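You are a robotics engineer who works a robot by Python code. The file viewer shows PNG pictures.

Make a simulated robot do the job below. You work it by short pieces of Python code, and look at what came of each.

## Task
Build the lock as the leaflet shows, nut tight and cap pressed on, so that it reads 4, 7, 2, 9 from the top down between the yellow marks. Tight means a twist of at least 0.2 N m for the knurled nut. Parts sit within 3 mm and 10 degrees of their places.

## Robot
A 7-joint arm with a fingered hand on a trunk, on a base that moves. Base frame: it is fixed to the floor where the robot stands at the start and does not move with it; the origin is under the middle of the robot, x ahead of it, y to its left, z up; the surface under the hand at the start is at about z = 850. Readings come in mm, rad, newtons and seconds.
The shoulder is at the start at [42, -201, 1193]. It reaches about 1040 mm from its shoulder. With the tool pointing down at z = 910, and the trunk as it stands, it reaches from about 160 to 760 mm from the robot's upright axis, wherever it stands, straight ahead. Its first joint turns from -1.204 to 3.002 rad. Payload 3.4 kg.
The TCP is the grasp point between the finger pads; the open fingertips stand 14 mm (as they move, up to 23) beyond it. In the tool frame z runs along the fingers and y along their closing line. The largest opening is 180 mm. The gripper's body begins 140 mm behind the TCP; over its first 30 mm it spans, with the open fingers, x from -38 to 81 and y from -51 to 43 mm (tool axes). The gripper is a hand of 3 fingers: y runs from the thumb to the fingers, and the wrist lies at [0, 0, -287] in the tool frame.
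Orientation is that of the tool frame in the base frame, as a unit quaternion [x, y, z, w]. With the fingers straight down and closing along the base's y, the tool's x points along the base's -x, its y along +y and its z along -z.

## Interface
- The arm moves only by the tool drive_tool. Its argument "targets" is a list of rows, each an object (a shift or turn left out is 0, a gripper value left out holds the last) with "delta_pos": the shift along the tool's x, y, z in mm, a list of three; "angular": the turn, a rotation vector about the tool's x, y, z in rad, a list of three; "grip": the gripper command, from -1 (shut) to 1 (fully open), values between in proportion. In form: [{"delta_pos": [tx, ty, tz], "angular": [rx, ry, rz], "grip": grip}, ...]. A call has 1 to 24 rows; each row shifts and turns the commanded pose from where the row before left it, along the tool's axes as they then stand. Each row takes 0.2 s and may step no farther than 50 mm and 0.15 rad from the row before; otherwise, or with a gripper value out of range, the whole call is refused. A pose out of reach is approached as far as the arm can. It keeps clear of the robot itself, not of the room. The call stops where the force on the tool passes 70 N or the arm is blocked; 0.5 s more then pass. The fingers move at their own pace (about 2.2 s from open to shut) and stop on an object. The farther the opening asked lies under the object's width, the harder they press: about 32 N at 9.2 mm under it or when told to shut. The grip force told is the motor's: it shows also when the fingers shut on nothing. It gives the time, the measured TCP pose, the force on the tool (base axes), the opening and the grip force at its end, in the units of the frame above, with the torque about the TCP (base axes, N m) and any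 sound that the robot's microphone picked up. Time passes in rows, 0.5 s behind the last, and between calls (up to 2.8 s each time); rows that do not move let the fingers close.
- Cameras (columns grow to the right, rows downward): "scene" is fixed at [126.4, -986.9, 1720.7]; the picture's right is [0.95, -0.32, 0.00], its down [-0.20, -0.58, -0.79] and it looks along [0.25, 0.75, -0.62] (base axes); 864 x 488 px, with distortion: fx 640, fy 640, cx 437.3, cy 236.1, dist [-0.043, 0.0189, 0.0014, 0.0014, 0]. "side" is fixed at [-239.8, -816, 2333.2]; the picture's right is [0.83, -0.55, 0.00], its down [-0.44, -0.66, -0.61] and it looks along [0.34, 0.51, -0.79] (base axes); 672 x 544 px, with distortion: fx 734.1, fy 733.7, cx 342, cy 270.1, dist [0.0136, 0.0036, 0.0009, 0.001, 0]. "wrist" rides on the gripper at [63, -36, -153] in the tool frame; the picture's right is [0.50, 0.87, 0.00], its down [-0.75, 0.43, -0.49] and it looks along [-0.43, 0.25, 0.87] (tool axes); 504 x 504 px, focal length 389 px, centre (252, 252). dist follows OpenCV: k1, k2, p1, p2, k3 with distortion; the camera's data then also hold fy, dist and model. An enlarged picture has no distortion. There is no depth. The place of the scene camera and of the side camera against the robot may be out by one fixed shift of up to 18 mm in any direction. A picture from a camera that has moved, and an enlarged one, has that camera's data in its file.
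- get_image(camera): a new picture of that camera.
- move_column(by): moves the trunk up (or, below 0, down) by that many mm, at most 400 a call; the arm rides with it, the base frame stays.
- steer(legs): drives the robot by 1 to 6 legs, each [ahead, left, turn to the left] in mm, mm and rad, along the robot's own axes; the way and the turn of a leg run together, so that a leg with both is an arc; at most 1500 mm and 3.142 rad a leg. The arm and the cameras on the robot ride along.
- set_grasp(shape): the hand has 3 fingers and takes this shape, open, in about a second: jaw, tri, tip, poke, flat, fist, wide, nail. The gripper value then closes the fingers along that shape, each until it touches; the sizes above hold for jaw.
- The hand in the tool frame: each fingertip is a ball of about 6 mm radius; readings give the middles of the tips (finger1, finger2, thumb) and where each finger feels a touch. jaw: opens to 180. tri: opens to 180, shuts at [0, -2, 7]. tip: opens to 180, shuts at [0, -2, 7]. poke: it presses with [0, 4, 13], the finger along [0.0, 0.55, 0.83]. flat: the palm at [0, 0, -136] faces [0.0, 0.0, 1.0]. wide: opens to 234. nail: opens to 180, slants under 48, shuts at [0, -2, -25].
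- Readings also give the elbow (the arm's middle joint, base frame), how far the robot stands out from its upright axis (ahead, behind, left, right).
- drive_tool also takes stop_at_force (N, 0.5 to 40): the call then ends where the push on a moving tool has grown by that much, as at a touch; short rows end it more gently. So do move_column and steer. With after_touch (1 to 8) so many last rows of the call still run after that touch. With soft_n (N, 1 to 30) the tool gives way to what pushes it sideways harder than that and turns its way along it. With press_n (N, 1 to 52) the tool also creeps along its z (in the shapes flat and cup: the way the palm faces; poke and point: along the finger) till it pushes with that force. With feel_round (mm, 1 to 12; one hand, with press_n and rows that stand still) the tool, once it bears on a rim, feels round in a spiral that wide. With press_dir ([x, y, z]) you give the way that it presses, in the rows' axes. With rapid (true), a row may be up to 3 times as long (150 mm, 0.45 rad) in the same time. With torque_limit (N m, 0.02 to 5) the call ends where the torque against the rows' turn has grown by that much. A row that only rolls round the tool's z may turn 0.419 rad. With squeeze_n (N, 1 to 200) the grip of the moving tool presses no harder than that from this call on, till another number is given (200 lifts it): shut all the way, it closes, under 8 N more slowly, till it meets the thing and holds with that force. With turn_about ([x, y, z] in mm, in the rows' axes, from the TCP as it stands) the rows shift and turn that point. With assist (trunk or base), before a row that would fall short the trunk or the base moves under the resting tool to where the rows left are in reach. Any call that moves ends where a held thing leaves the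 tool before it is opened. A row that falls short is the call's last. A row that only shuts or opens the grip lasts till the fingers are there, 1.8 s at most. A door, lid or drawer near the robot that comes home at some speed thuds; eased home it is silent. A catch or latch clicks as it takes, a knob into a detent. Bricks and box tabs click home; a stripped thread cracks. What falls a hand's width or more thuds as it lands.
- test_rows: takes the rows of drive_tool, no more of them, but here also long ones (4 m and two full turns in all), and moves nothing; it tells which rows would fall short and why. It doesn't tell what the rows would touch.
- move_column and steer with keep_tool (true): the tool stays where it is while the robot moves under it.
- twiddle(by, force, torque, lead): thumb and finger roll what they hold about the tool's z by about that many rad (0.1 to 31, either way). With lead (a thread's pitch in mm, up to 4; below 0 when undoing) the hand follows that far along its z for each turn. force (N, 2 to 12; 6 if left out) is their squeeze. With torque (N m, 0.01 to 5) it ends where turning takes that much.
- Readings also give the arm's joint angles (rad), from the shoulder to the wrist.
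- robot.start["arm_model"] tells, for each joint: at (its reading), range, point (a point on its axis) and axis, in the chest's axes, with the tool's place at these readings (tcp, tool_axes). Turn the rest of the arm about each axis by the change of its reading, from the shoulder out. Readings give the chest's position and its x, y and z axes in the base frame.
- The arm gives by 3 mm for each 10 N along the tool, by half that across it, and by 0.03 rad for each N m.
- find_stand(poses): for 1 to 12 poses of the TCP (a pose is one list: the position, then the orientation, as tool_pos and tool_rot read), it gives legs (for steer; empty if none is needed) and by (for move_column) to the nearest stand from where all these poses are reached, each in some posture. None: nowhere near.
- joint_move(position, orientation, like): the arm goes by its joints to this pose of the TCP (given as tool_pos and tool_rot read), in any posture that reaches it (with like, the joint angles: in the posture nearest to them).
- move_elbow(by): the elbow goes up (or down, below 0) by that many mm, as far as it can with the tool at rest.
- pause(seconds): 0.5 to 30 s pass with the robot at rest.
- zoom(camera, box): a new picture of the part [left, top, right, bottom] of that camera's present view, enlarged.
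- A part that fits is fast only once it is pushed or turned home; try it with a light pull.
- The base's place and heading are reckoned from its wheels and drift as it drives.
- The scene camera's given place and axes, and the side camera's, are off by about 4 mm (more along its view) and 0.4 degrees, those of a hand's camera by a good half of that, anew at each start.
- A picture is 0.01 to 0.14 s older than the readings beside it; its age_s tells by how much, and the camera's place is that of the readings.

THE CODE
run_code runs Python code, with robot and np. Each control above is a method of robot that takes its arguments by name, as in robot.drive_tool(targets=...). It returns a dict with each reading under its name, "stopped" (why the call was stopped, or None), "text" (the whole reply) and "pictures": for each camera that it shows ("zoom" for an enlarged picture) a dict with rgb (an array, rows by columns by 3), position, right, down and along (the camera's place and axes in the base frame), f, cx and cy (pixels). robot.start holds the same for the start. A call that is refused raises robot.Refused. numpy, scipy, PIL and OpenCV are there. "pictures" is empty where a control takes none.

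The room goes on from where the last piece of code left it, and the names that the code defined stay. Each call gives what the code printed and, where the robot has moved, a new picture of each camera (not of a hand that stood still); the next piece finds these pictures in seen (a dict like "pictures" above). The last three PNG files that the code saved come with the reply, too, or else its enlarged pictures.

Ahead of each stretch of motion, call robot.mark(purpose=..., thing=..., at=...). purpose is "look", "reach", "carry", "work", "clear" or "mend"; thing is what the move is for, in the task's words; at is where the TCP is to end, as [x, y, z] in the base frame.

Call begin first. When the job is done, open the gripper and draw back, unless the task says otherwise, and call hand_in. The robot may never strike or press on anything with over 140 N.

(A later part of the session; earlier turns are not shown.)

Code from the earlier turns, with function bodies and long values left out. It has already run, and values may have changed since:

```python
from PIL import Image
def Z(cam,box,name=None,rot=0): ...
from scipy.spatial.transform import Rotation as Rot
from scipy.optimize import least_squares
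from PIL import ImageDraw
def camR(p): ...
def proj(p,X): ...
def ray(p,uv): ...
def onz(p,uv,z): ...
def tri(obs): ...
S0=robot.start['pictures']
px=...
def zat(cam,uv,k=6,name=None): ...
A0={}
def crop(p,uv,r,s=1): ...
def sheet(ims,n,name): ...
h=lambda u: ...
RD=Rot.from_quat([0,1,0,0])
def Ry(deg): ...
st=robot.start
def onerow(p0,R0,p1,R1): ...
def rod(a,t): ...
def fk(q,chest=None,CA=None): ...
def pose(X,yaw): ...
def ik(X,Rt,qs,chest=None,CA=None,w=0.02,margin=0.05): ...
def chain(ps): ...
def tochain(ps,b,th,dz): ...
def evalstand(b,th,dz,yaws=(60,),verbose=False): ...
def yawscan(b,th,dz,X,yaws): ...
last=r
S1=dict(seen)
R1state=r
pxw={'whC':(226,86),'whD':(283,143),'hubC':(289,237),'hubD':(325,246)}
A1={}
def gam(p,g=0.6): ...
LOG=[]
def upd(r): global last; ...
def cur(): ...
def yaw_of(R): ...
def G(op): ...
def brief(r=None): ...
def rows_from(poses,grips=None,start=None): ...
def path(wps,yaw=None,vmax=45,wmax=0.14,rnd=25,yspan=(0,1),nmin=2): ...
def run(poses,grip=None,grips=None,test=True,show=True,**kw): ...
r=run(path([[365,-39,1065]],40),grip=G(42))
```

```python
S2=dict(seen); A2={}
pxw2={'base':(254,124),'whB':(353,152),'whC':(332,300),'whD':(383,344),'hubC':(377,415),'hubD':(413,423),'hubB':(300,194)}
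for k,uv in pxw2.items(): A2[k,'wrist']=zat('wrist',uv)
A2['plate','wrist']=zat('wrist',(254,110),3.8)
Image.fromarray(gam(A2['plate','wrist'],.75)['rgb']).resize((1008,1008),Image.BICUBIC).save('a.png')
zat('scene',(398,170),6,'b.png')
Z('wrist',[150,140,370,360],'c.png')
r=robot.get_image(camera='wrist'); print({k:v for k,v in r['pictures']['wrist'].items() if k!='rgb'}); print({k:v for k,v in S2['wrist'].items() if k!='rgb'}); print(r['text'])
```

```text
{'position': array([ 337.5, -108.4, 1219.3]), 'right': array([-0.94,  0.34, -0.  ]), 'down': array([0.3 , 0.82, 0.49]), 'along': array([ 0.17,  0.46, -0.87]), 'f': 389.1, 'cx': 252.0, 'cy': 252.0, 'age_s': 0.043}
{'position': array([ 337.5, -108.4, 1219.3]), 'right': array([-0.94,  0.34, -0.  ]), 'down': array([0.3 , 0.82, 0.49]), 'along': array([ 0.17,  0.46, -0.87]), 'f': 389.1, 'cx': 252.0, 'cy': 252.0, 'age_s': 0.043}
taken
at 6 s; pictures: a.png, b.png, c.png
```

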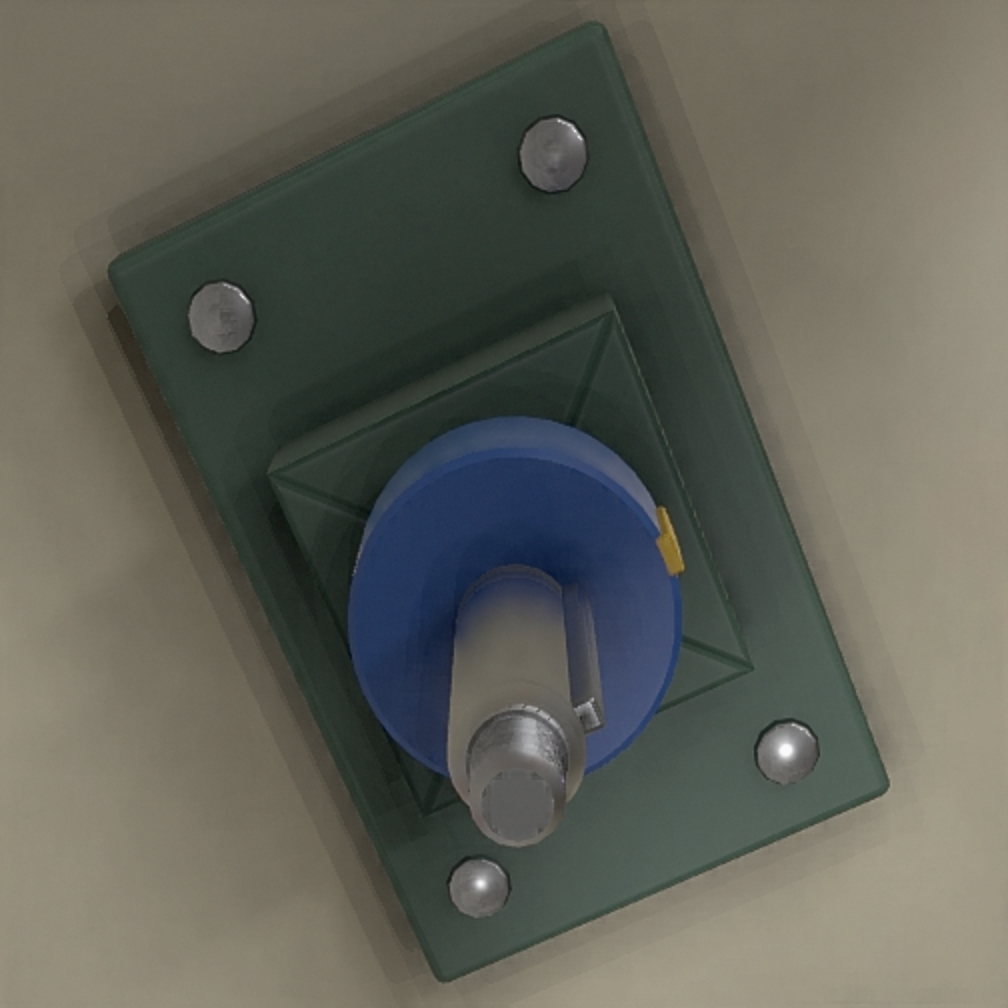

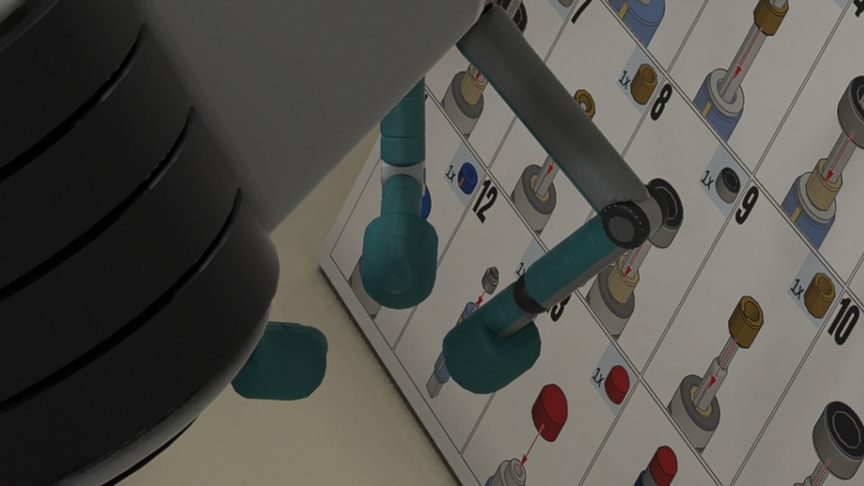

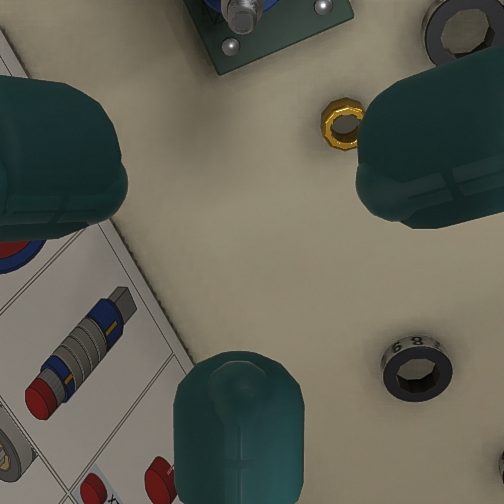

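```python
r=run(path([[416,-331,905],[416,-331,868]],40))
S3=dict(seen) if False else None
A3={}
pw=robot.get_image(camera='wrist')['pictures']['wrist']; S3={'wrist':pw}
uv=proj(pw,[416,-331,845])[0]; print(uv)
A3['washer','wrist']=zat('wrist',uv,4,'a.png')
```

```text
t 8.8 pos [415.6, -330.5, 866.6] yaw 39.99 zax [2. 1.] F [-0.5, -0.5, 0.5] T [0.03, -0.01, 0.01] op 42.0 gf 0.0 stop None
   tips [[24.2, 14.2, -23.9], [-24.1, 12.9, -25.5], [0.2, -27.3, -25.1]] q [1.197, 2.306, -1.599, 1.773, -1.34, 1.161, 0.991] {"joints allow a turn about the tool's z of": [2.094, -4.014]}
[249.4  205.15]
at 9 s; pictures: scene, wrist, side, a.png
```

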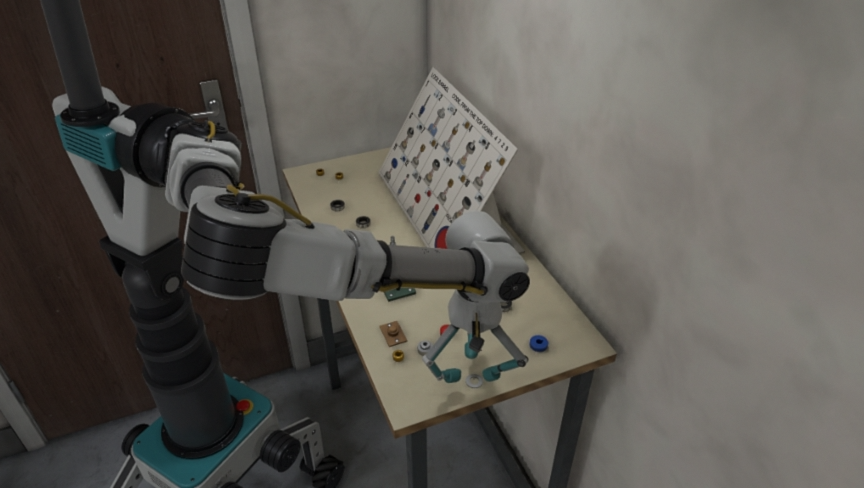

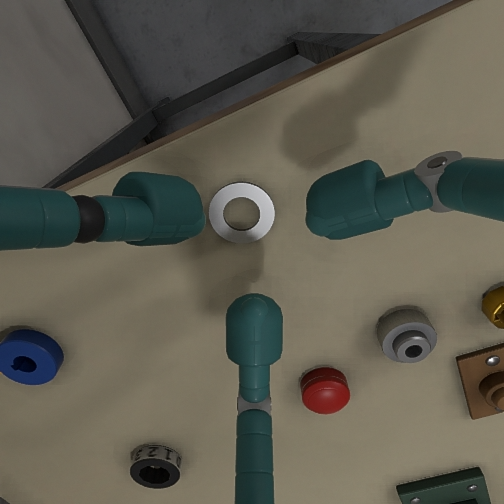

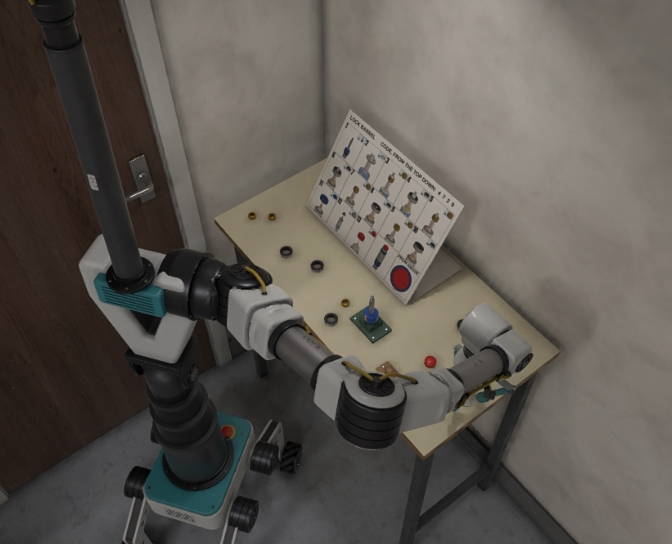

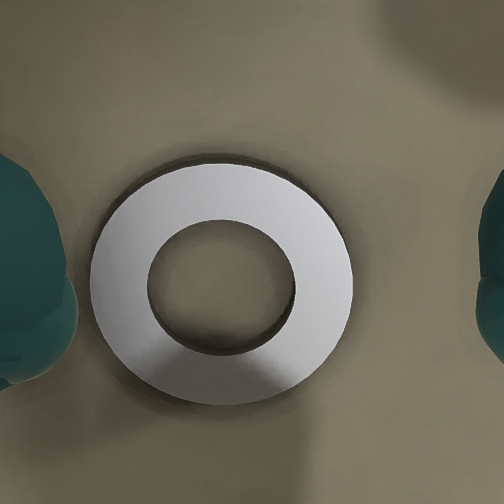

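```python
from scipy.ndimage import map_coordinates, gaussian_filter
pxw3={'nut':(407,338),'cap':(325,390),'collar':(30,358),'whA':(156,467)}
for k,uv in pxw3.items(): A3[k,'wrist']=zat('wrist',uv,6 if k!='collar' else 5)
A3['plate','wrist']=zat('wrist',(445,470),5)
def backz(p,pts,z):
    pts=np.atleast_2d(pts); d=np.c_[(pts[:,0]-p['cx'])/p['f'],(pts[:,1]-p['cy'])/p['f'],np.ones(len(pts))]@camR(p)
    return p['position']+d*((z-p['position'][2])/d[:,2])[:,None]
def img_f(p,g=0.6):
    if '_f' not in p: p['_f']=gaussian_filter(255*(p['rgb']/255.)**g,(0.8,0.8,0))
    return p['_f']
def search(p,U,N,win,thr=2.0,pol=0):
    I=img_f(p); s=np.arange(-win-1,win+1.01,0.25); Q=U[:,None,:]+N[:,None,:]*s[None,:,None]
    V=np.stack([map_coordinates(I[...,c],[Q[...,1],Q[...,0]],order=1,mode='nearest') for c in range(3)],-1)
    D=(V[:,4:]-V[:,:-4]); g=np.linalg.norm(D,axis=-1)/1.732; ss=s[2:-2]
    if pol: g=g*(np.sign(D.sum(-1))==pol)
    i=g.argmax(1); ok=(g.max(1)>thr)&(i>0)&(i<len(ss)-1)&(U[:,0]>3)&(U[:,1]>3)&(U[:,0]<I.shape[1]-4)&(U[:,1]<I.shape[0]-4)
    off=np.zeros(len(U))
    for j in range(len(U)):
        a,b=max(i[j]-4,0),min(i[j]+5,len(ss)); w=np.maximum(g[j,a:b]-.6*g[j,i[j]],0)+1e-9; off[j]=(w*ss[a:b]).sum()/w.sum()
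    return U+N*off[:,None],ok
def circ(c,r,a): a=np.radians(a); return np.c_[c[0]+r*np.cos(a),c[1]+r*np.sin(a),np.full(len(a),c[2])]
def fitcirc(p,c,r,wins=(8,4,2),arc=None,fixr=False,pol=0,thr=2.0):
    c=np.array(c,float); az=np.degrees(np.arctan2(*(p['position']-c)[1::-1]))
    a=az+(np.arange(0,360,3.) if arc is None else np.concatenate([np.arange(u,v,2.) for u,v in arc]))
    for win in wins:
        U=proj(p,circ(c,r,a)); T_=proj(p,circ(c,r,a+.1))-U; N=np.c_[T_[:,1],-T_[:,0]]; N/=np.linalg.norm(N,axis=1)[:,None]
        N*=np.sign(((proj(p,circ(c,r+.1,a))-U)*N).sum(1))[:,None]
        E,ok=search(p,U,N,win,thr,pol); E=E[ok]; X=backz(p,E,c[2]); sc=p['f']/np.linalg.norm(p['position']-c)
        s=least_squares(lambda x:(np.hypot(X[:,0]-x[0],X[:,1]-x[1])-(r if fixr else x[2]))*sc,[c[0],c[1],r],loss='cauchy',f_scale=max(.4,win/6))
        c[:2]=s.x[:2]; r=r if fixr else s.x[2]
    inl=np.abs(s.fun)<.8
    return dict(p=p,c=c,r=r,E=E[inl],n=int(inl.sum()),rms=float(np.sqrt((s.fun[inl]**2).mean())))
def over(p,curves=(),pts=(),ctr=None,half=None,size=480,g=.75):
    im=Image.fromarray(gam(p,g)['rgb'])
    if ctr is None:
        allp=np.vstack([proj(p,c) for c in curves]); ctr=(allp.min(0)+allp.max(0))/2; half=half or (allp.max(0)-allp.min(0)).max()*.7
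    l,t=int(ctr[0]-half),int(ctr[1]-half); w=int(2*half); s=size/w
    im=im.crop((l,t,l+w,t+w)).resize((size,size),Image.BICUBIC); d=ImageDraw.Draw(im)
    f=lambda U:[((u+.5-l)*s-.5,(v+.5-t)*s-.5) for u,v in U]
    for c in curves:
        for u,v in f(proj(p,c)): d.point((round(u),round(v)),fill=(0,255,0))
    for E in pts:
        for u,v in f(E): d.point((round(u),round(v)),fill=(255,0,0))
    return im
AA=np.arange(0,360,3.)
def show(fits,n=5,name='a.png',size=300):
    sheet([over(fs[0]['p'],[circ(f['c'],f['r'],AA) for f in fs],[],size=size) for fs in [x if isinstance(x,list) else [x] for x in fits]],n,name)
def autoc(p,c,r,rad=4,step=.25,rs=(1.0,)):
    """coarse search of a circle's middle by summed edge strength"""
    I=img_f(p); gy,gx=np.gradient(I,axis=(0,1)); best=(-1,None); c=np.array(c,float); a=np.arange(0,360,6.)
    for k in rs:
        U=proj(p,circ(c,r*k,a)); T_=proj(p,circ(c,r*k,a+.1))-U; N=np.c_[T_[:,1],-T_[:,0]]; N/=np.linalg.norm(N,axis=1)[:,None]
        J=np.c_[(proj(p,c+[1,0,0])-proj(p,c))[0],(proj(p,c+[0,1,0])-proj(p,c))[0]]
        g=np.arange(-rad,rad+.01,step); Dl=np.array(np.meshgrid(g,g)).reshape(2,-1).T; Q=U[None]+(Dl@J.T)[:,None]
        x=np.clip(np.rint(Q[...,0]).astype(int),0,I.shape[1]-1); y=np.clip(np.rint(Q[...,1]).astype(int),0,I.shape[0]-1)
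        sc=np.minimum(np.linalg.norm(gx[y,x]*N[None,:,0,None]+gy[y,x]*N[None,:,1,None],axis=-1),10).sum(1); i=sc.argmax()
        if sc[i]>best[0]: best=(sc[i],c+[*Dl[i],0],r*k)
    return best[1],best[2]
F={}
V={'w0':(A0,'wrist'),'sc':(A0,'scene'),'sd':(A0,'side'),'w1':(A1,'wrist'),'w2':(A2,'wrist'),'w3':(A3,'wrist')}
def init(k,v,z):
    if v in('w0','sc','sd'): c=V[v][1]; return onz(S0[c],px[k][c],z)
    if v=='w1': return onz(S1['wrist'],pxw[k],z)
    if v=='w2': return onz(S2['wrist'],pxw2[k],z)
    return onz(S3['wrist'],dict(pxw3,washer=(242,214))[k],z)
for k,z,r_ in [('washer',845,16),('whA',854,17),('whB',854,17),('whC',854,17),('whD',854,17),('collar',854,17),('nut',856,14)]:
    for v,(A,cn) in V.items():
        if (k,cn) not in A: continue
        p=A[k,cn]; c,rr=autoc(p,init(k,v,z),r_,rad=6,rs=np.arange(.92,1.09,.02)); f=fitcirc(p,c,rr,wins=(3,2)); F[k,v]=f; print(k,v,f['c'],round(f['r'],2),f['n'],round(f['rms'],2))
show(list(F.values()),7,size=250)
```

```text
washer w0 [ 419.46 -334.33  845.  ] 15.34 92 0.17
washer sc [ 417.75 -329.81  845.  ] 14.94 120 0.15
washer sd [ 418.45 -324.66  845.  ] 14.9 120 0.13
washer w3 [ 421.27 -327.75  845.  ] 16.18 120 0.13
whA w0 [ 543.7  -174.31  854.  ] 17.4 120 0.18
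whA sc [ 538.45 -175.95  854.  ] 16.92 114 0.22
whA sd [ 538.94 -169.2   854.  ] 16.92 118 0.15
whA w3 [ 543.32 -172.48  854.  ] 17.95 37 0.39
whB sc [283.29  16.94 854.  ] 16.95 119 0.25
whB sd [282.84  22.16 854.  ] 16.95 117 0.14
whB w2 [281.82  19.52 854.  ] 17.66 83 0.23
whC sc [343.19 172.7  854.  ] 16.94 118 0.35
whC sd [342.35 178.95 854.  ] 16.93 117 0.16
whC w1 [345.42 175.   854.  ] 17.34 120 0.23
whC w2 [344.07 182.17 854.  ] 17.65 120 0.29
whD sc [301.34 256.53 854.  ] 16.96 117 0.32
whD sd [300.29 262.93 854.  ] 16.91 117 0.14
whD w1 [302.41 261.14 854.  ] 17.4 120 0.24
whD w2 [300.55 269.61 854.  ] 17.7 107 0.35
collar w0 [ 564.49 -292.71  854.  ] 17.3 116 0.15
collar sc [ 558.65 -291.75  854.  ] 16.82 111 0.22
collar sd [ 559.26 -284.9   854.  ] 16.88 117 0.19
collar w3 [ 573.61 -285.27  854.  ] 18.31 80 0.35
nut w0 [ 359.53 -237.15  856.  ] 14.31 120 0.1
nut sc [ 359.16 -236.52  856.  ] 13.91 112 0.19
nut sd [ 359.29 -230.93  856.  ] 13.95 120 0.13
nut w3 [ 358.67 -226.41  856.  ] 15.0 98 0.24
at 9 s; pictures: a.png
```

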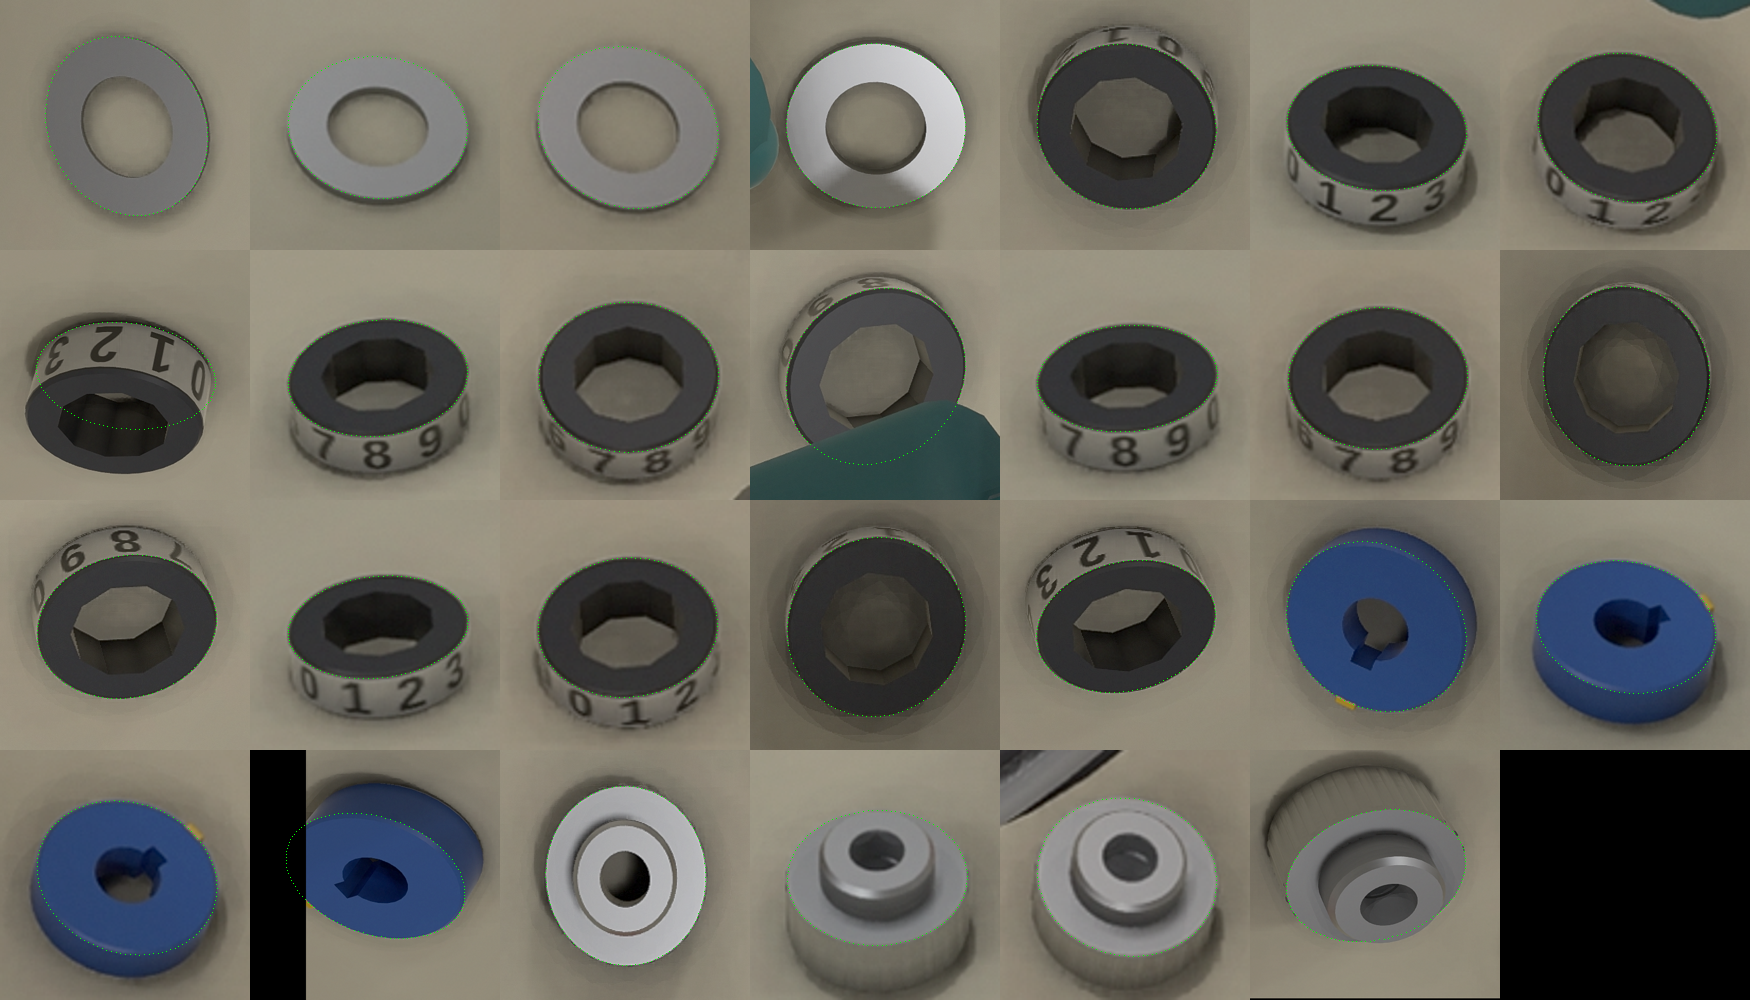

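```python
p=A3['whA','wrist']; c,rr=autoc(p,[547,-159,854],18,rad=5,rs=np.arange(.95,1.08,.02)); F['whA','w3']=fitcirc(p,c,rr,wins=(3,2)); print(F['whA','w3']['c'],F['whA','w3']['r'],F['whA','w3']['n'])
CAL={'wrist':np.zeros(6),'scene':np.zeros(6),'side':np.zeros(6),'drift':np.zeros(3)}
def cor(p,kind,cal=None,extra=None):
    cal=cal or CAL; q=dict(p); raw=p.get('_raw')
    if raw is None: raw=(np.array(p['position'],float),camR(p))
    pos,R=raw; x=cal['wrist' if kind[0]=='w' else {'sc':'scene','sd':'side'}.get(kind,kind)]
    if extra is not None: x=x+extra
    pos=pos+R.T@x[:3]; R=Rot.from_rotvec(x[3:]*1e-3).as_matrix()@R
    if kind=='w0':
        d=cal['drift']; Rz=rod([0,0,1],d[2]*1e-3); pos=Rz@pos+[d[0],d[1],0]; R=R@Rz.T
    q.update(position=pos,right=R[0],down=R[1],along=R[2],_raw=raw); return q
def camR(p):
    if '_raw' in p: return np.array([p['right'],p['down'],p['along']])
    M=np.array([p['right'],p['down'],p['along']],float)
    u,s,vt=np.linalg.svd(M); return u@vt
TYP={'washer':'washer','whA':'wh','whB':'wh','whC':'wh','whD':'wh','collar':'collar','nut':'nut'}
class Pk:
    def __init__(s,d): s.k=list(d); s.n=[np.size(d[k]) for k in s.k]; s.x0=np.concatenate([np.ravel(d[k]) for k in s.k]).astype(float)
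    def un(s,x):
        o={};i=0
        for k,n in zip(s.k,s.n): o[k]=x[i:i+n]; i+=n
        return o
def BA(F,PTS,GEO):
    d=dict(CAL); d.update(GEO)
    ws=sorted({v for (k,v) in list(F)+list(PTS) if v[0]=='w'})
    for v in ws: d['e_'+v]=np.zeros(6)
    pk=Pk(d)
    def res(x,detail=False):
        o=pk.un(x); out=[]; det={}
        for (k,v),f in F.items():
            q=cor(f['p'],v,o,o.get('e_'+v)); z,r_=o['T'+TYP[k]]; X=backz(q,f['E'][::3],z); sc=q['f']/np.linalg.norm(q['position']-[*o[k],z])
            e=(np.hypot(X[:,0]-o[k][0],X[:,1]-o[k][1])-r_)*sc; det[k,v]=np.sqrt((e**2).mean()); out.append(e/(.5*np.sqrt(len(e)/4)))
        for (k,v),(p,uv) in PTS.items():
            e=proj(cor(p,v,o,o.get('e_'+v)),o[k])[0]-uv; det[k,v]=np.linalg.norm(e); out.append(e/1.)
        out+=[o['wrist']/[2,2,2,4,4,4],o['scene']/[12,12,12,7,7,7],o['side']/[12,12,12,7,7,7],o['drift']/[5,5,10]]
        out+=[o['e_'+v]/[.2,.2,.2,.7,.7,.7] for v in ws]
        return det if detail else np.concatenate(out)
    s=least_squares(res,pk.x0,loss='soft_l1',f_scale=2.,x_scale='jac'); o=pk.un(s.x)
    C=np.linalg.pinv(s.jac.T@s.jac); sd=pk.un(np.sqrt(np.diag(C)))
    return o,sd,res(s.x,True)
GEO={k:F[k,'sc']['c'][:2].copy() for k in TYP}
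GEO.update(Twasher=np.array([857,15.]),Twh=np.array([866,17.]),Tcollar=np.array([866,17.]),Tnut=np.array([868,14.]))
PTS={}
for n,a,b,c,d in [('top',(848,111),(845,796),(686,349),(517,803)),('s1',(695,547),(852,431),(482,613),(787,751)),('s2',(832,804),(278,117),(701,847),(553,154)),('s3',(1057,741),(60,483),(856,743),(222,317)),('key',(812,211),(816,657),(655,424),(588,715)),('yel',(767,464),(697,407),(608,593),(671,555))]:
    for v,p,u in [('sc',A0['base','scene'],a),('w0',A0['base','wrist'],b),('sd',A1['base','side'],c),('w2',A2['plate','wrist'],d)]: PTS[n,v]=(p,np.array(h(u)))
    GEO[n]=tri([PTS[n,'w0'],PTS[n,'w2']])[0]
o,sd,det=BA(F,PTS,GEO)
for k in o: print(k,o[k],sd[k])
print({k:round(float(v),1) for k,v in det.items()})
```

```text
[ 552.37 -159.38  854.  ] 18.961630961302802 48
wrist [ 0.47  0.24  0.75 -5.68 -0.23  1.54] [1.91 1.91 2.   1.02 1.35 0.92]
scene [ 1.78 -4.25 -9.87 -2.55  0.7   2.48] [2.3  2.18 2.17 0.85 1.3  0.72]
side [  5.2   -6.67 -15.54   2.67   0.21  -2.02] [3.08 3.06 2.29 1.42 1.52 0.89]
drift [ 3.47  0.25 -2.61] [1.41 1.46 1.02]
washer [ 418.08 -333.54] [1.93 1.93]
whA [ 539.52 -177.75] [1.96 1.94]
whB [283.23  14.78] [1.98 1.95]
whC [343.18 171.65] [2.03 1.98]
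whD [301.06 255.66] [2.06 2.  ]
collar [ 559.93 -293.28] [1.95 1.94]
nut [ 359.86 -238.79] [1.93 1.93]
Twasher [857.26  14.95] [2.03 0.03]
Twh [864.49  17.04] [2.03 0.02]
Tcollar [864.19  16.92] [2.02 0.03]
Tnut [866.12  13.95] [2.02 0.02]
top [356.89 -48.19 976.43] [1.94 1.94 2.08]
s1 [333.81 -15.24 862.93] [1.97 1.97 2.11]
s2 [338.75 -85.24 863.07] [1.96 1.95 2.08]
s3 [378.63 -82.37 862.97] [1.96 1.95 2.09]
key [349.99 -48.76 957.82] [1.95 1.94 2.08]
yel [339.48 -49.74 908.06] [1.95 1.95 2.08]
e_w0 [-0.   -0.03  0.06  0.1   0.15  0.05] [0.2  0.2  0.19 0.65 0.68 0.69]
e_w1 [ 0.01 -0.07 -0.12 -0.67  0.01 -0.13] [0.19 0.2  0.21 0.7  0.61 0.64]
e_w2 [0.01 0.19 0.41 1.26 0.54 0.1 ] [0.17 0.21 0.28 0.65 0.57 0.57]
e_w3 [-0.01 -0.08 -0.26 -0.63 -0.76  0.03] [0.19 0.2  0.21 0.73 0.71 0.59]
{('washer', 'w0'): 0.2, ('washer', 'sc'): 0.4, ('washer', 'sd'): 0.2, ('washer', 'w3'): 0.3, ('whA', 'w0'): 0.4, ('whA', 'sc'): 0.6, ('whA', 'sd'): 0.4, ('whA', 'w3'): 2.0, ('whB', 'sc'): 0.5, ('whB', 'sd'): 0.3, ('whB', 'w2'): 0.3, ('whC', 'sc'): 0.4, ('whC', 'sd'): 0.4, ('whC', 'w1'): 0.6, ('whC', 'w2'): 0.3, ('whD', 'sc'): 0.4, ('whD', 'sd'): 0.3, ('whD', 'w1'): 0.3, ('whD', 'w2'): 0.3, ('collar', 'w0'): 0.3, ('collar', 'sc'): 0.4, ('collar', 'sd'): 0.3, ('collar', 'w3'): 0.4, ('nut', 'w0'): 0.2, ('nut', 'sc'): 0.3, ('nut', 'sd'): 0.2, ('nut', 'w3'): 0.4, ('top', 'sc'): 0.6, ('top', 'w0'): 0.2, ('top', 'sd'): 0.4, ('top', 'w2'): 0.4, ('s1', 'sc'): 0.8, ('s1', 'w0'): 0.5, ('s1', 'sd'): 0.7, ('s1', 'w2'): 0.6, ('s2', 'sc'): 0.5, ('s2', 'w0'): 0.6, ('s2', 'sd'): 0.3, ('s2', 'w2'): 0.5, ('s3', 'sc'): 0.6, ('s3', 'w0'): 0.5, ('s3', 'sd'): 0.4, ('s3', 'w2'): 0.8, ('key', 'sc'): 1.1, ('key', 'w0'): 0.3, ('key', 'sd'): 0.8, ('key', 'w2'): 0.5, ('yel', 'sc'): 0.5, ('yel', 'w0'): 0.4, ('yel', 'sd'):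 1.3, ('yel', 'w2'): 0.2}
at 9 s; pictures: none, as the robot has not moved
```

```python
for k in CAL: CAL[k]=o[k].copy()
for k in GEO: GEO[k]=o[k].copy()
# camera mount in the tool frame, from the readings
pw=S0['wrist']; 
def toolpose(p):
    """tool pose from the wrist camera's given pose (finer than tool_rot)"""
    pos,R=p.get('_raw',(np.array(p['position'],float),camR(p))); Rt=R.T@RC; return pos-Rt@PC,Rt
Rs=[];Ps=[]
for s_,l in [(S0['wrist'],st),(S1['wrist'],R1state),(S2['wrist'],LOG[1]),(S3['wrist'],LOG[2])]:
    Rt=Rot.from_quat(l['tool_rot']).as_matrix(); Rs.append(camR(s_)@Rt); Ps.append(Rt.T@(s_['position']-np.array(l['tool_pos']))); print(Ps[-1],np.round(Rs[-1].ravel()*1000))
RC=Rot.from_matrix(np.array(Rs)).mean().as_matrix(); PC=np.mean(Ps,0)
def sph(p,C,r,a=AA):
    d=C-p['position']; L=np.linalg.norm(d); d/=L; u=np.cross(d,p['down']); u/=np.linalg.norm(u); v=np.cross(d,u); a=np.radians(a)
    return C-d*r*r/L+r*np.sqrt(1-r*r/L/L)*(np.outer(np.cos(a),u)+np.outer(np.sin(a),v))
ims=[];TIP=[]
tp,Rt=toolpose(S3['wrist'])
for t_ in last['fingertips']:
    C=tp+Rt@t_; p=zat('wrist',proj(S3['wrist'],C)[0]); TIP.append((p,np.array(t_))); q=cor(p,'w')
    ims.append(over(q,[sph(q,C,6)],ctr=(252,252),half=250,size=500,g=.5))
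sheet(ims,3,'a.png')
```

```text
[  62.72  -37.72 -152.68] [ 501.  865.    2. -752.  437. -493. -428.  245.  870.]
[  62.58  -36.37 -153.14] [ 500.  866.    0. -753.  435. -493. -427.  247.  870.]
[  64.02  -36.35 -152.79] [ 500.  866.   -0. -753.  435. -493. -427.  247.  870.]
[  64.55  -36.17 -154.  ] [ 500.  866.    1. -753.  435. -494. -428.  246.  869.]
at 9 s; pictures: a.png
```

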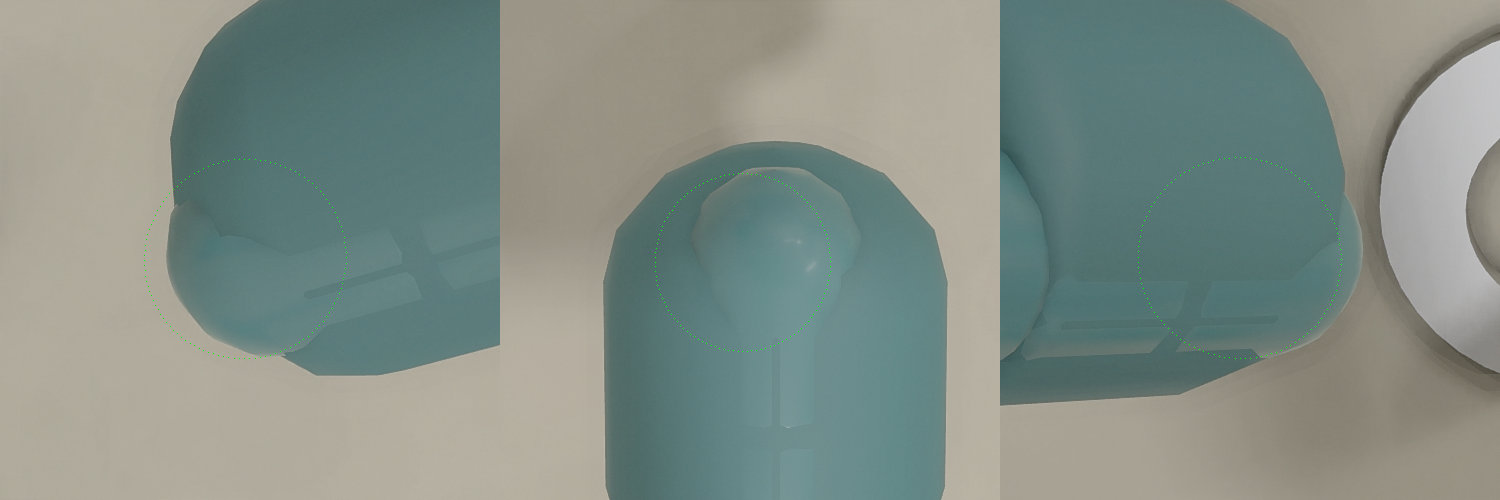

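```python
RC=np.array([[.5,.8660254,0],[0,0,0],[0,0,0]]); al=np.array([-.4272,.2467,.8699]); al[1]=-al[0]*np.tan(np.pi/6); al/=np.linalg.norm(al); RC[2]=al; RC[1]=np.cross(RC[2],RC[0]); print(RC*1000)
PC=np.array([63.,-36.37,-153.])
for s_,l in [(S0['wrist'],st),(S1['wrist'],R1state),(S2['wrist'],LOG[1]),(S3['wrist'],LOG[2])]:
    tp,Rt=toolpose(s_); print(tp,l['tool_pos'],yaw_of(Rot.from_matrix(Rt)),Rt[:2,2]*1000)
# ball outlines
TE=[]
def ballpts(p,C,arc,wins=(6,3)):
    C=C.copy()
    for win in wins:
        a=np.arange(*arc,3.); U=proj(p,sph(p,C,6,a)); N=U-proj(p,C); N/=np.linalg.norm(N,axis=1)[:,None]; E,ok=search(p,U,N,win,1.5)
    return E[ok]
tp,Rt=toolpose(S3['wrist']); ims=[]
for (p,t_),ia in zip(TIP,[(60,205),None,(-60,75)]):
    q=cor(p,'w'); C=tp+Rt@t_+1.3*q['right']
    if ia is None: continue
    U=proj(q,sph(q,C,6))-proj(q,C); ang=np.degrees(np.arctan2(U[:,1],U[:,0])); sel=((ang-ia[0])%360)<(ia[1]-ia[0])
    U=U[sel]; N=U/np.linalg.norm(U,axis=1)[:,None]; E,ok=search(q,U+proj(q,C),N,8,5); TE.append((p,t_,E[ok]))
    ims.append(over(q,[sph(q,C,6)],[E[ok]],ctr=(252,252),half=150,size=600,g=.5))
sheet(ims,2,'a.png')
def tipres(cal):
    out=[]
    for p,t_,E in TE:
        tp,Rt=toolpose(p); q=cor(p,'w',cal); C=tp+Rt@t_
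        d=np.c_[(E[:,0]-q['cx'])/q['f'],(E[:,1]-q['cy'])/q['f'],np.ones(len(E))]@camR(q); d/=np.linalg.norm(d,axis=1)[:,None]
        out.append(np.linalg.norm(np.cross(C-q['position'],d),axis=1)-6)
    return np.concatenate(out)
s=least_squares(lambda x:np.r_[tipres({'wrist':np.r_[x,CAL['wrist'][3:]]})/.1,x/2],np.zeros(3),loss='cauchy'); print(s.x,np.median(np.abs(s.fun))*.1)
```

```text
[[ 500.    866.03    0.  ]
 [-753.33  434.94 -493.27]
 [-427.19  246.64  869.87]]
[ 395.18 -202.88 1197.36] [394.8, -201.3, 1197.7] -0.03198461122715912 [ 1.02 -0.11]
[ 323.36  198.87 1196.15] [323.0, 198.6, 1196.0] 40.15249857178955 [-3.55  4.87]
[ 362.44  -40.32 1066.18] [363.3, -39.7, 1066.4] 40.0014701941038 [ 0.38 -1.83]
[ 414.5  -331.26  867.67] [415.6, -330.5, 866.6] 39.98407688130078 [3.26 1.26]
[-0.98  0.18  0.54] 0.061898158658025615
at 9 s; pictures: a.png
```

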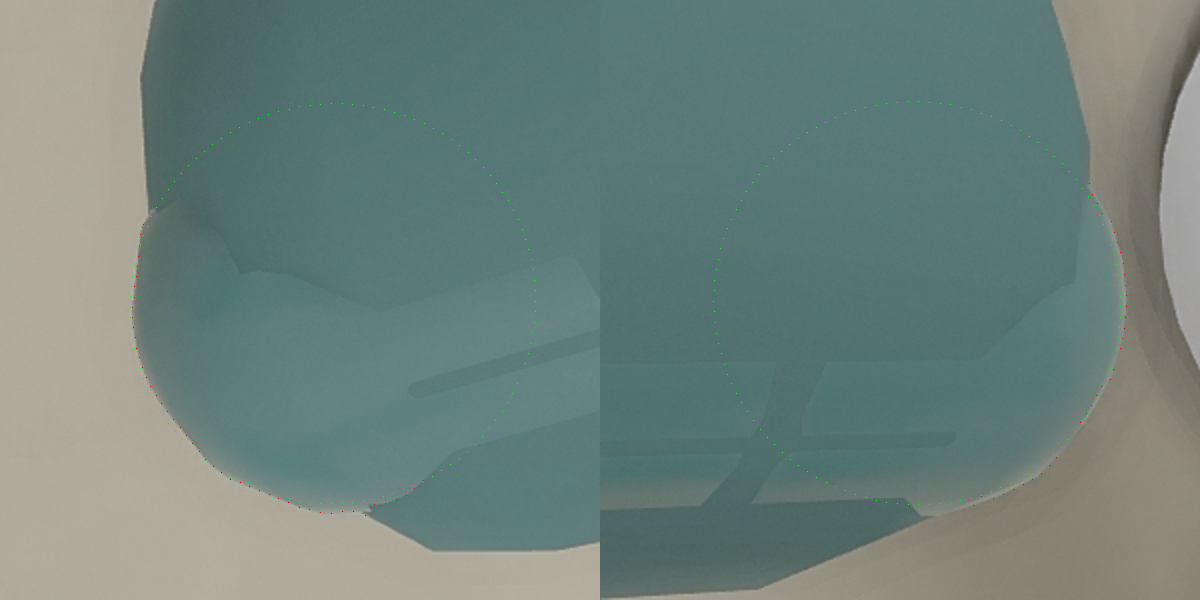

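```python
WP=np.array([-.98,.18,.54])
def BA(F,PTS,GEO):
    d=dict(CAL); d.update(GEO)
    ws=sorted({v for (k,v) in list(F)+list(PTS) if v[0]=='w'})
    for v in ws: d['e_'+v]=np.zeros(6)
    pk=Pk(d)
    def res(x,detail=False):
        o=pk.un(x); out=[]; det={}
        for (k,v),f in F.items():
            q=cor(f['p'],v,o,o.get('e_'+v)); z,r_=o['T'+TYP[k]]; X=backz(q,f['E'][::3],z); sc=q['f']/np.linalg.norm(q['position']-[*o[k],z])
            e=(np.hypot(X[:,0]-o[k][0],X[:,1]-o[k][1])-r_)*sc; det[k,v]=np.sqrt((e**2).mean()); out.append(e/(.5*np.sqrt(len(e)/4)))
        for (k,v),(p,uv) in PTS.items():
            e=proj(cor(p,v,o,o.get('e_'+v)),o[k])[0]-uv; det[k,v]=np.linalg.norm(e); out.append(e/1.)
        out+=[(o['wrist']-np.r_[WP,0,0,0])/[.4,.6,.8,4,4,4],o['scene']/[12,12,12,7,7,7],o['side']/[12,12,12,7,7,7],o['drift']/[5,5,10]]
        out+=[o['e_'+v]/[.2,.2,.2,.7,.7,.7] for v in ws]
        return det if detail else np.concatenate(out)
    s=least_squares(res,pk.x0,loss='soft_l1',f_scale=2.,x_scale='jac'); o=pk.un(s.x)
    C=np.linalg.pinv(s.jac.T@s.jac); sd=pk.un(np.sqrt(np.diag(C)))
    for k in CAL: CAL[k]=o[k].copy()
    for k in GEO: GEO[k]=o[k].copy()
    return o,sd,res(s.x,True)
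del F['whA','w3']
o,sd,det=BA(F,PTS,GEO); print(CAL); print(GEO)
def wpic(): return robot.get_image(camera='wrist')['pictures']['wrist']
def cur():
    tp,Rt=toolpose(wpic()); return tp,Rot.from_matrix(Rt)
def zX(cam,X,k=6):
    kind={'wrist':'w','scene':'sc','side':'sd'}[cam]
    base=cor(wpic() if cam=='wrist' else S0[cam],kind)
    return cor(zat(cam,proj(base,X)[0],k),kind)
tp,R=cur(); q=zX('scene',tp+[0,0,20])
over(q,[sph(q,tp+R.apply(t_),6) for t_ in last['fingertips']]+[circ([*GEO['washer'],GEO['Twasher'][0]],15,AA)],ctr=(432,243),half=243,size=972).save('a.png')
# heights of the parts from the scene view
ims=[]
for k in ['washer','whA','collar','nut']:
    q=cor(A0[k,'scene'],'sc'); z,r_=GEO['T'+TYP[k]]
    ims.append(over(q,[circ([*GEO[k],z],r_,AA),circ([*GEO[k],855],r_,AA)],size=450))
sheet(ims,4,'b.png')
```

```text
{'wrist': array([-0.96,  0.2 ,  0.65, -3.33,  1.72,  0.69]), 'scene': array([  1.28,  -3.43, -10.63,  -3.81,  -1.25,   2.73]), 'side': array([  3.91,  -4.45, -15.5 ,   0.75,  -1.57,  -2.31]), 'drift': array([ 3.27,  1.28, -2.  ])}
{'washer': array([ 419.89, -333.71]), 'whA': array([ 541.46, -177.96]), 'whB': array([285.38,  14.57]), 'whC': array([345.52, 171.53]), 'whD': array([303.55, 255.58]), 'collar': array([ 561.97, -293.61]), 'nut': array([ 361.8 , -238.82]), 'Twasher': array([857.39,  14.96]), 'Twh': array([865.24,  16.99]), 'Tcollar': array([864.52,  16.96]), 'Tnut': array([866.25,  13.96]), 'top': array([358.66, -48.56, 977.21]), 's1': array([335.93, -15.4 , 863.49]), 's2': array([340.78, -85.34, 863.53]), 's3': array([380.65, -82.53, 863.53]), 'key': array([351.82, -49.08, 958.54]), 'yel': array([341.45, -49.95, 908.66])}
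at 9 s; pictures: a.png, b.png
```

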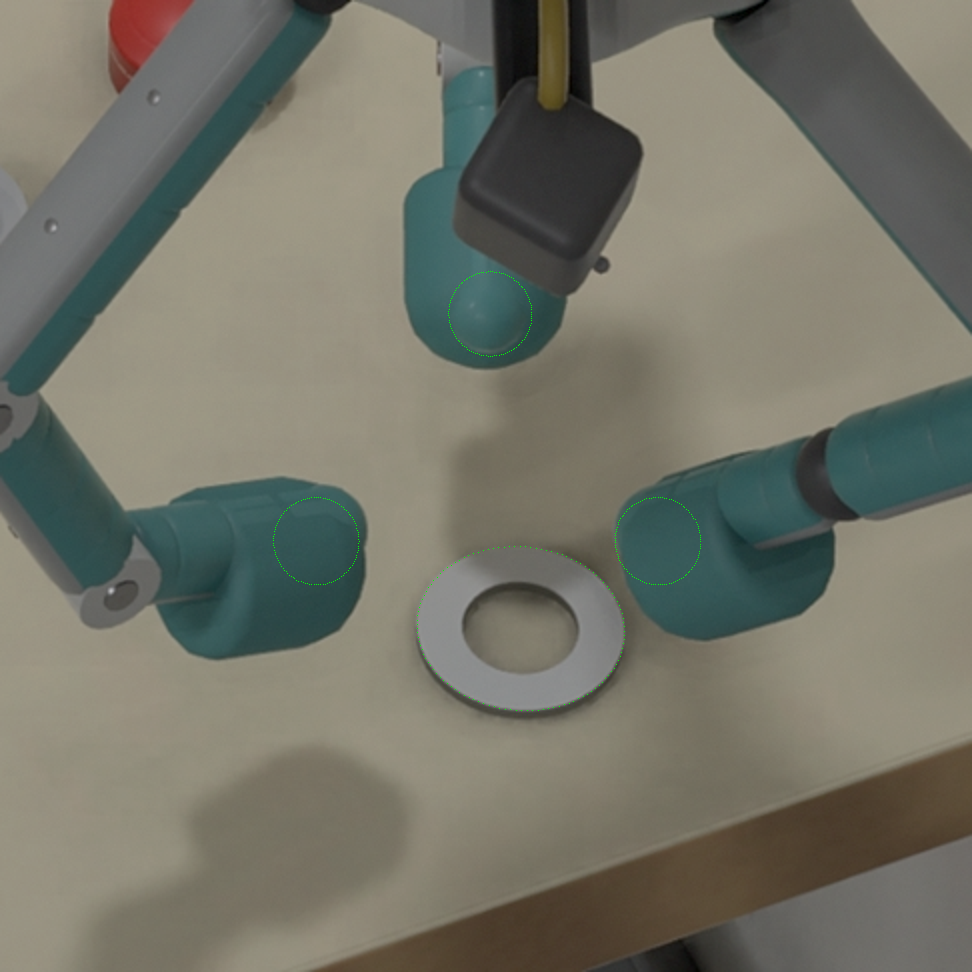

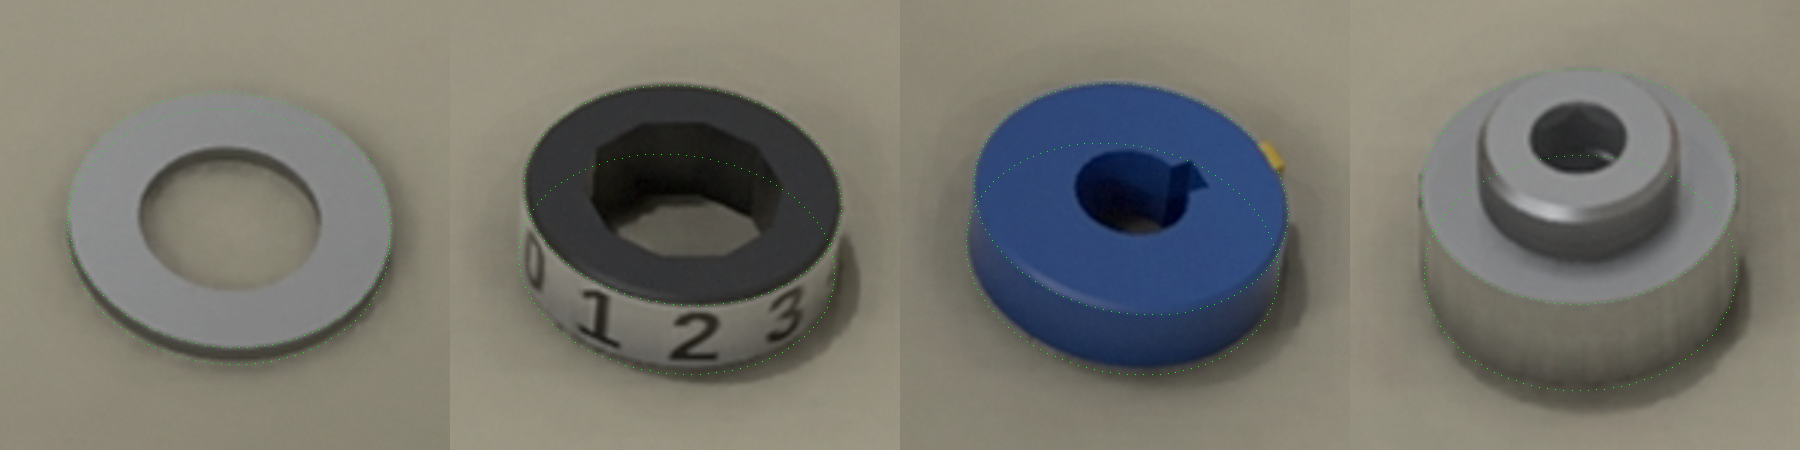

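```python
TAB=855.5
def brief(r=None):
    r=r or last; p,R=cur()
    ex={k:v for k,v in r.items() if k not in st and k!='pictures' and not k.startswith('joints allow')}
    print('t',r['time'],'pos',p,'yaw %.2f'%yaw_of(R),'zax',np.round(R.apply([0,0,1])[:2]*1000),'F',r['wrist_force'],'T',r['torque'],'op',r['opening'],'gf',r['grasp_force'],'stop',r['stopped']); print('   tips',r['fingertips'],ex)
def still(n,**kw): return [dict(delta_pos=[0,0,0],angular=[0,0,0],**kw) for _ in range(n)]
w=GEO['washer']
robot.mark(purpose="reach",thing="washer",at=[float(w[0]),float(w[1]),843])
run(path([[w[0],w[1],857],[w[0],w[1],849]],40,vmax=8,rnd=4))
r=upd(robot.drive_tool(targets=still(6),press_n=3)); brief(); print(r['text'])
q=zX('wrist',[*w,857],4); Image.fromarray(gam(q)['rgb']).save('a.png')
q=zX('scene',[*w,865]); Image.fromarray(gam(q)['rgb']).save('b.png')
```

```text
t 10.0 pos [ 420.52 -335.84  848.51] yaw 40.01 zax [0. 0.] F [0.5, 0.0, -0.2] T [0.01, 0.0, 0.05] op 42.0 gf 0.0 stop None
   tips [[24.2, 14.2, -23.9], [-24.1, 12.9, -25.5], [0.2, -27.3, -25.1]] {}
t 11.7 pos [ 420.45 -334.69  843.38] yaw 39.92 zax [2. 1.] F [0.6, 0.8, 0.4] T [-0.06, 0.0, 0.01] op 42.0 gf 0.0 stop None
   tips [[24.2, 14.2, -23.9], [-24.1, 12.9, -25.5], [0.2, -27.3, -25.1]] {'mean force': [0.08, 0.04, 0.04]}
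time: 11.7
tool_pos: [420.7, -334.1, 842.9]
tool_rot: [-0.342, 0.94, 0.0, 0.001]
wrist_force: [0.6, 0.8, 0.4]
mean force: [0.08, 0.04, 0.04]
torque: [-0.06, 0.0, 0.01]
opening: 42.0
grasp_force: 0.0
shape: nail
fingertips: [[24.2, 14.2, -23.9], [-24.1, 12.9, -25.5], [0.2, -27.3, -25.1]]
joint angles: [1.22, 2.269, -1.656, 1.744, -1.361, 1.121, 0.99]
elbow: [99.0, -402.4, 1282.3]
joints allow a turn about the tool's z of: [2.094, -4.014]
trunk travel left (down, up): [-300.0, 242.0]
robot x, y, heading: [-112.2, 99.6, 0.7]
stands out: [285.0, 285.0, 263.0, 785.0]
chest position: [-90.3, 107.1, 1193.7]
chest axes: [[0.7612, 0.6446, -0.0717], [-0.6459, 0.7634, 0.0066], [0.059, 0.0413, 0.9974]]
at 12 s; pictures: scene, wrist, side, a.png, b.png
```

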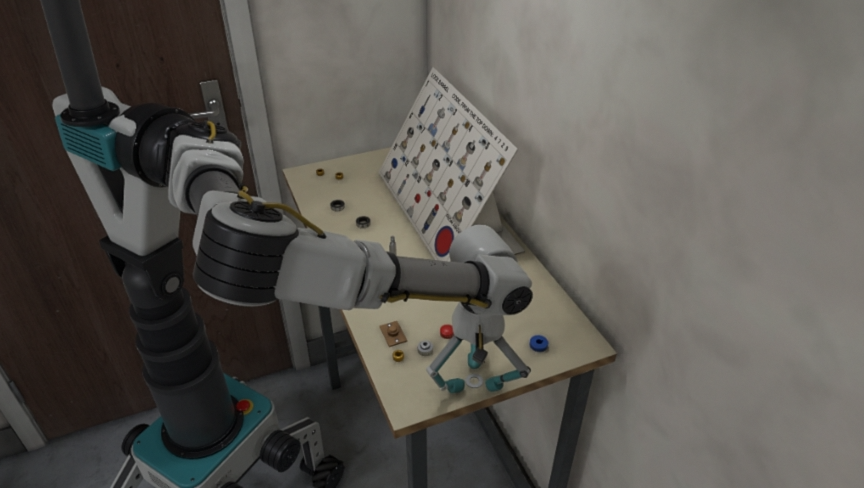

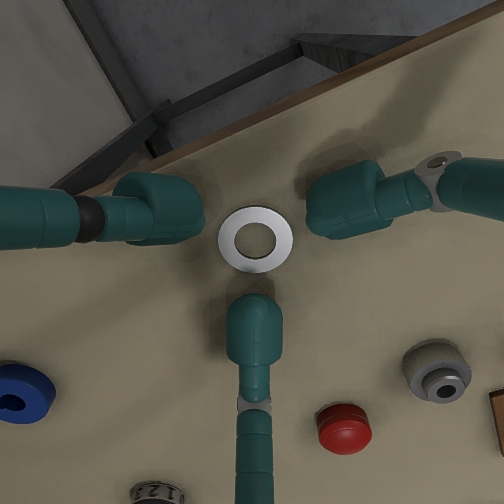

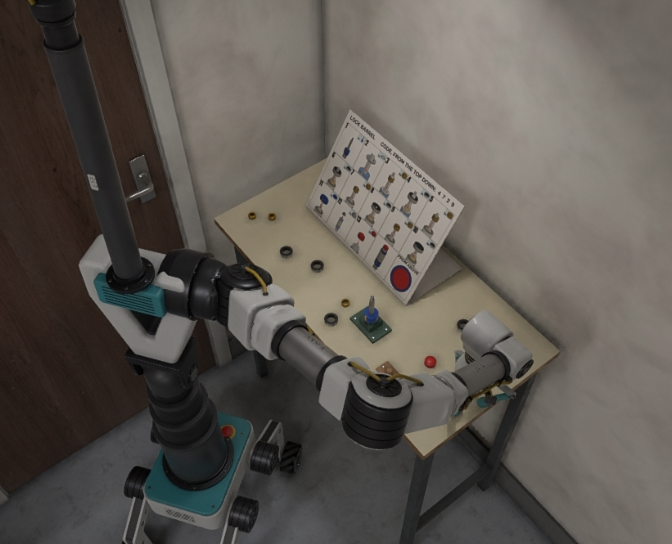

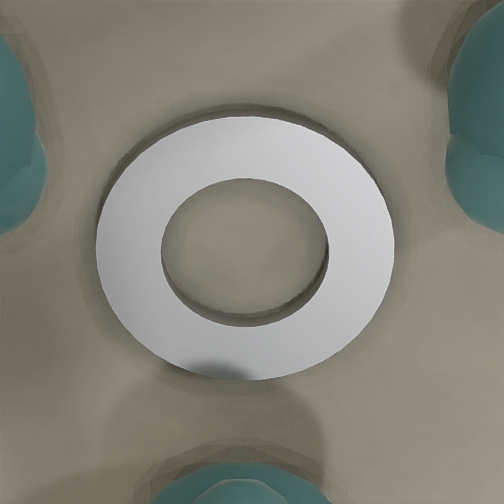

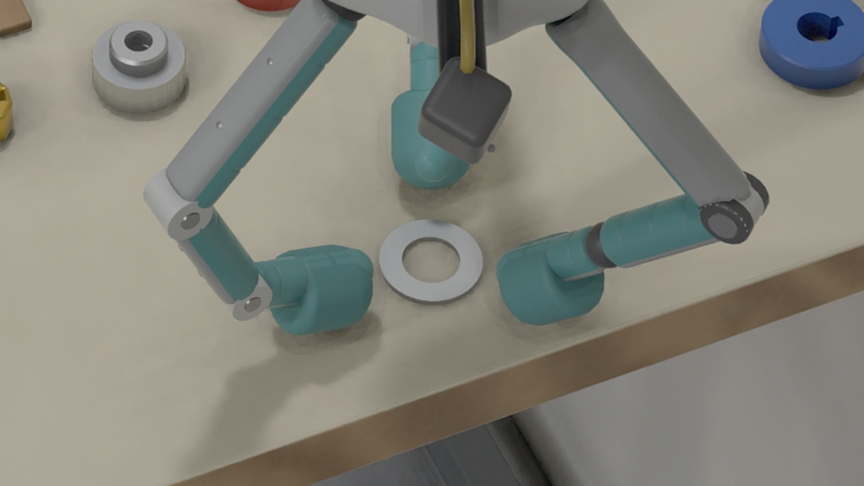

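```python
r=upd(robot.drive_tool(targets=still(8),press_n=3)); brief()
q=zX('scene',[*w,865]); Image.fromarray(gam(q)['rgb']).save('b.png')
```

```text
t 13.6 pos [ 421.56 -335.81  835.56] yaw 39.91 zax [ 2. -1.] F [0.7, 0.4, 0.1] T [-0.01, -0.05, 0.04] op 42.0 gf 0.1 stop None
   tips [[24.2, 14.2, -23.9], [-24.1, 12.9, -25.5], [0.2, -27.3, -25.1]] {'mean force': [0.04, 0.12, -0.01]}
at 14 s; pictures: scene, wrist, side, b.png
```

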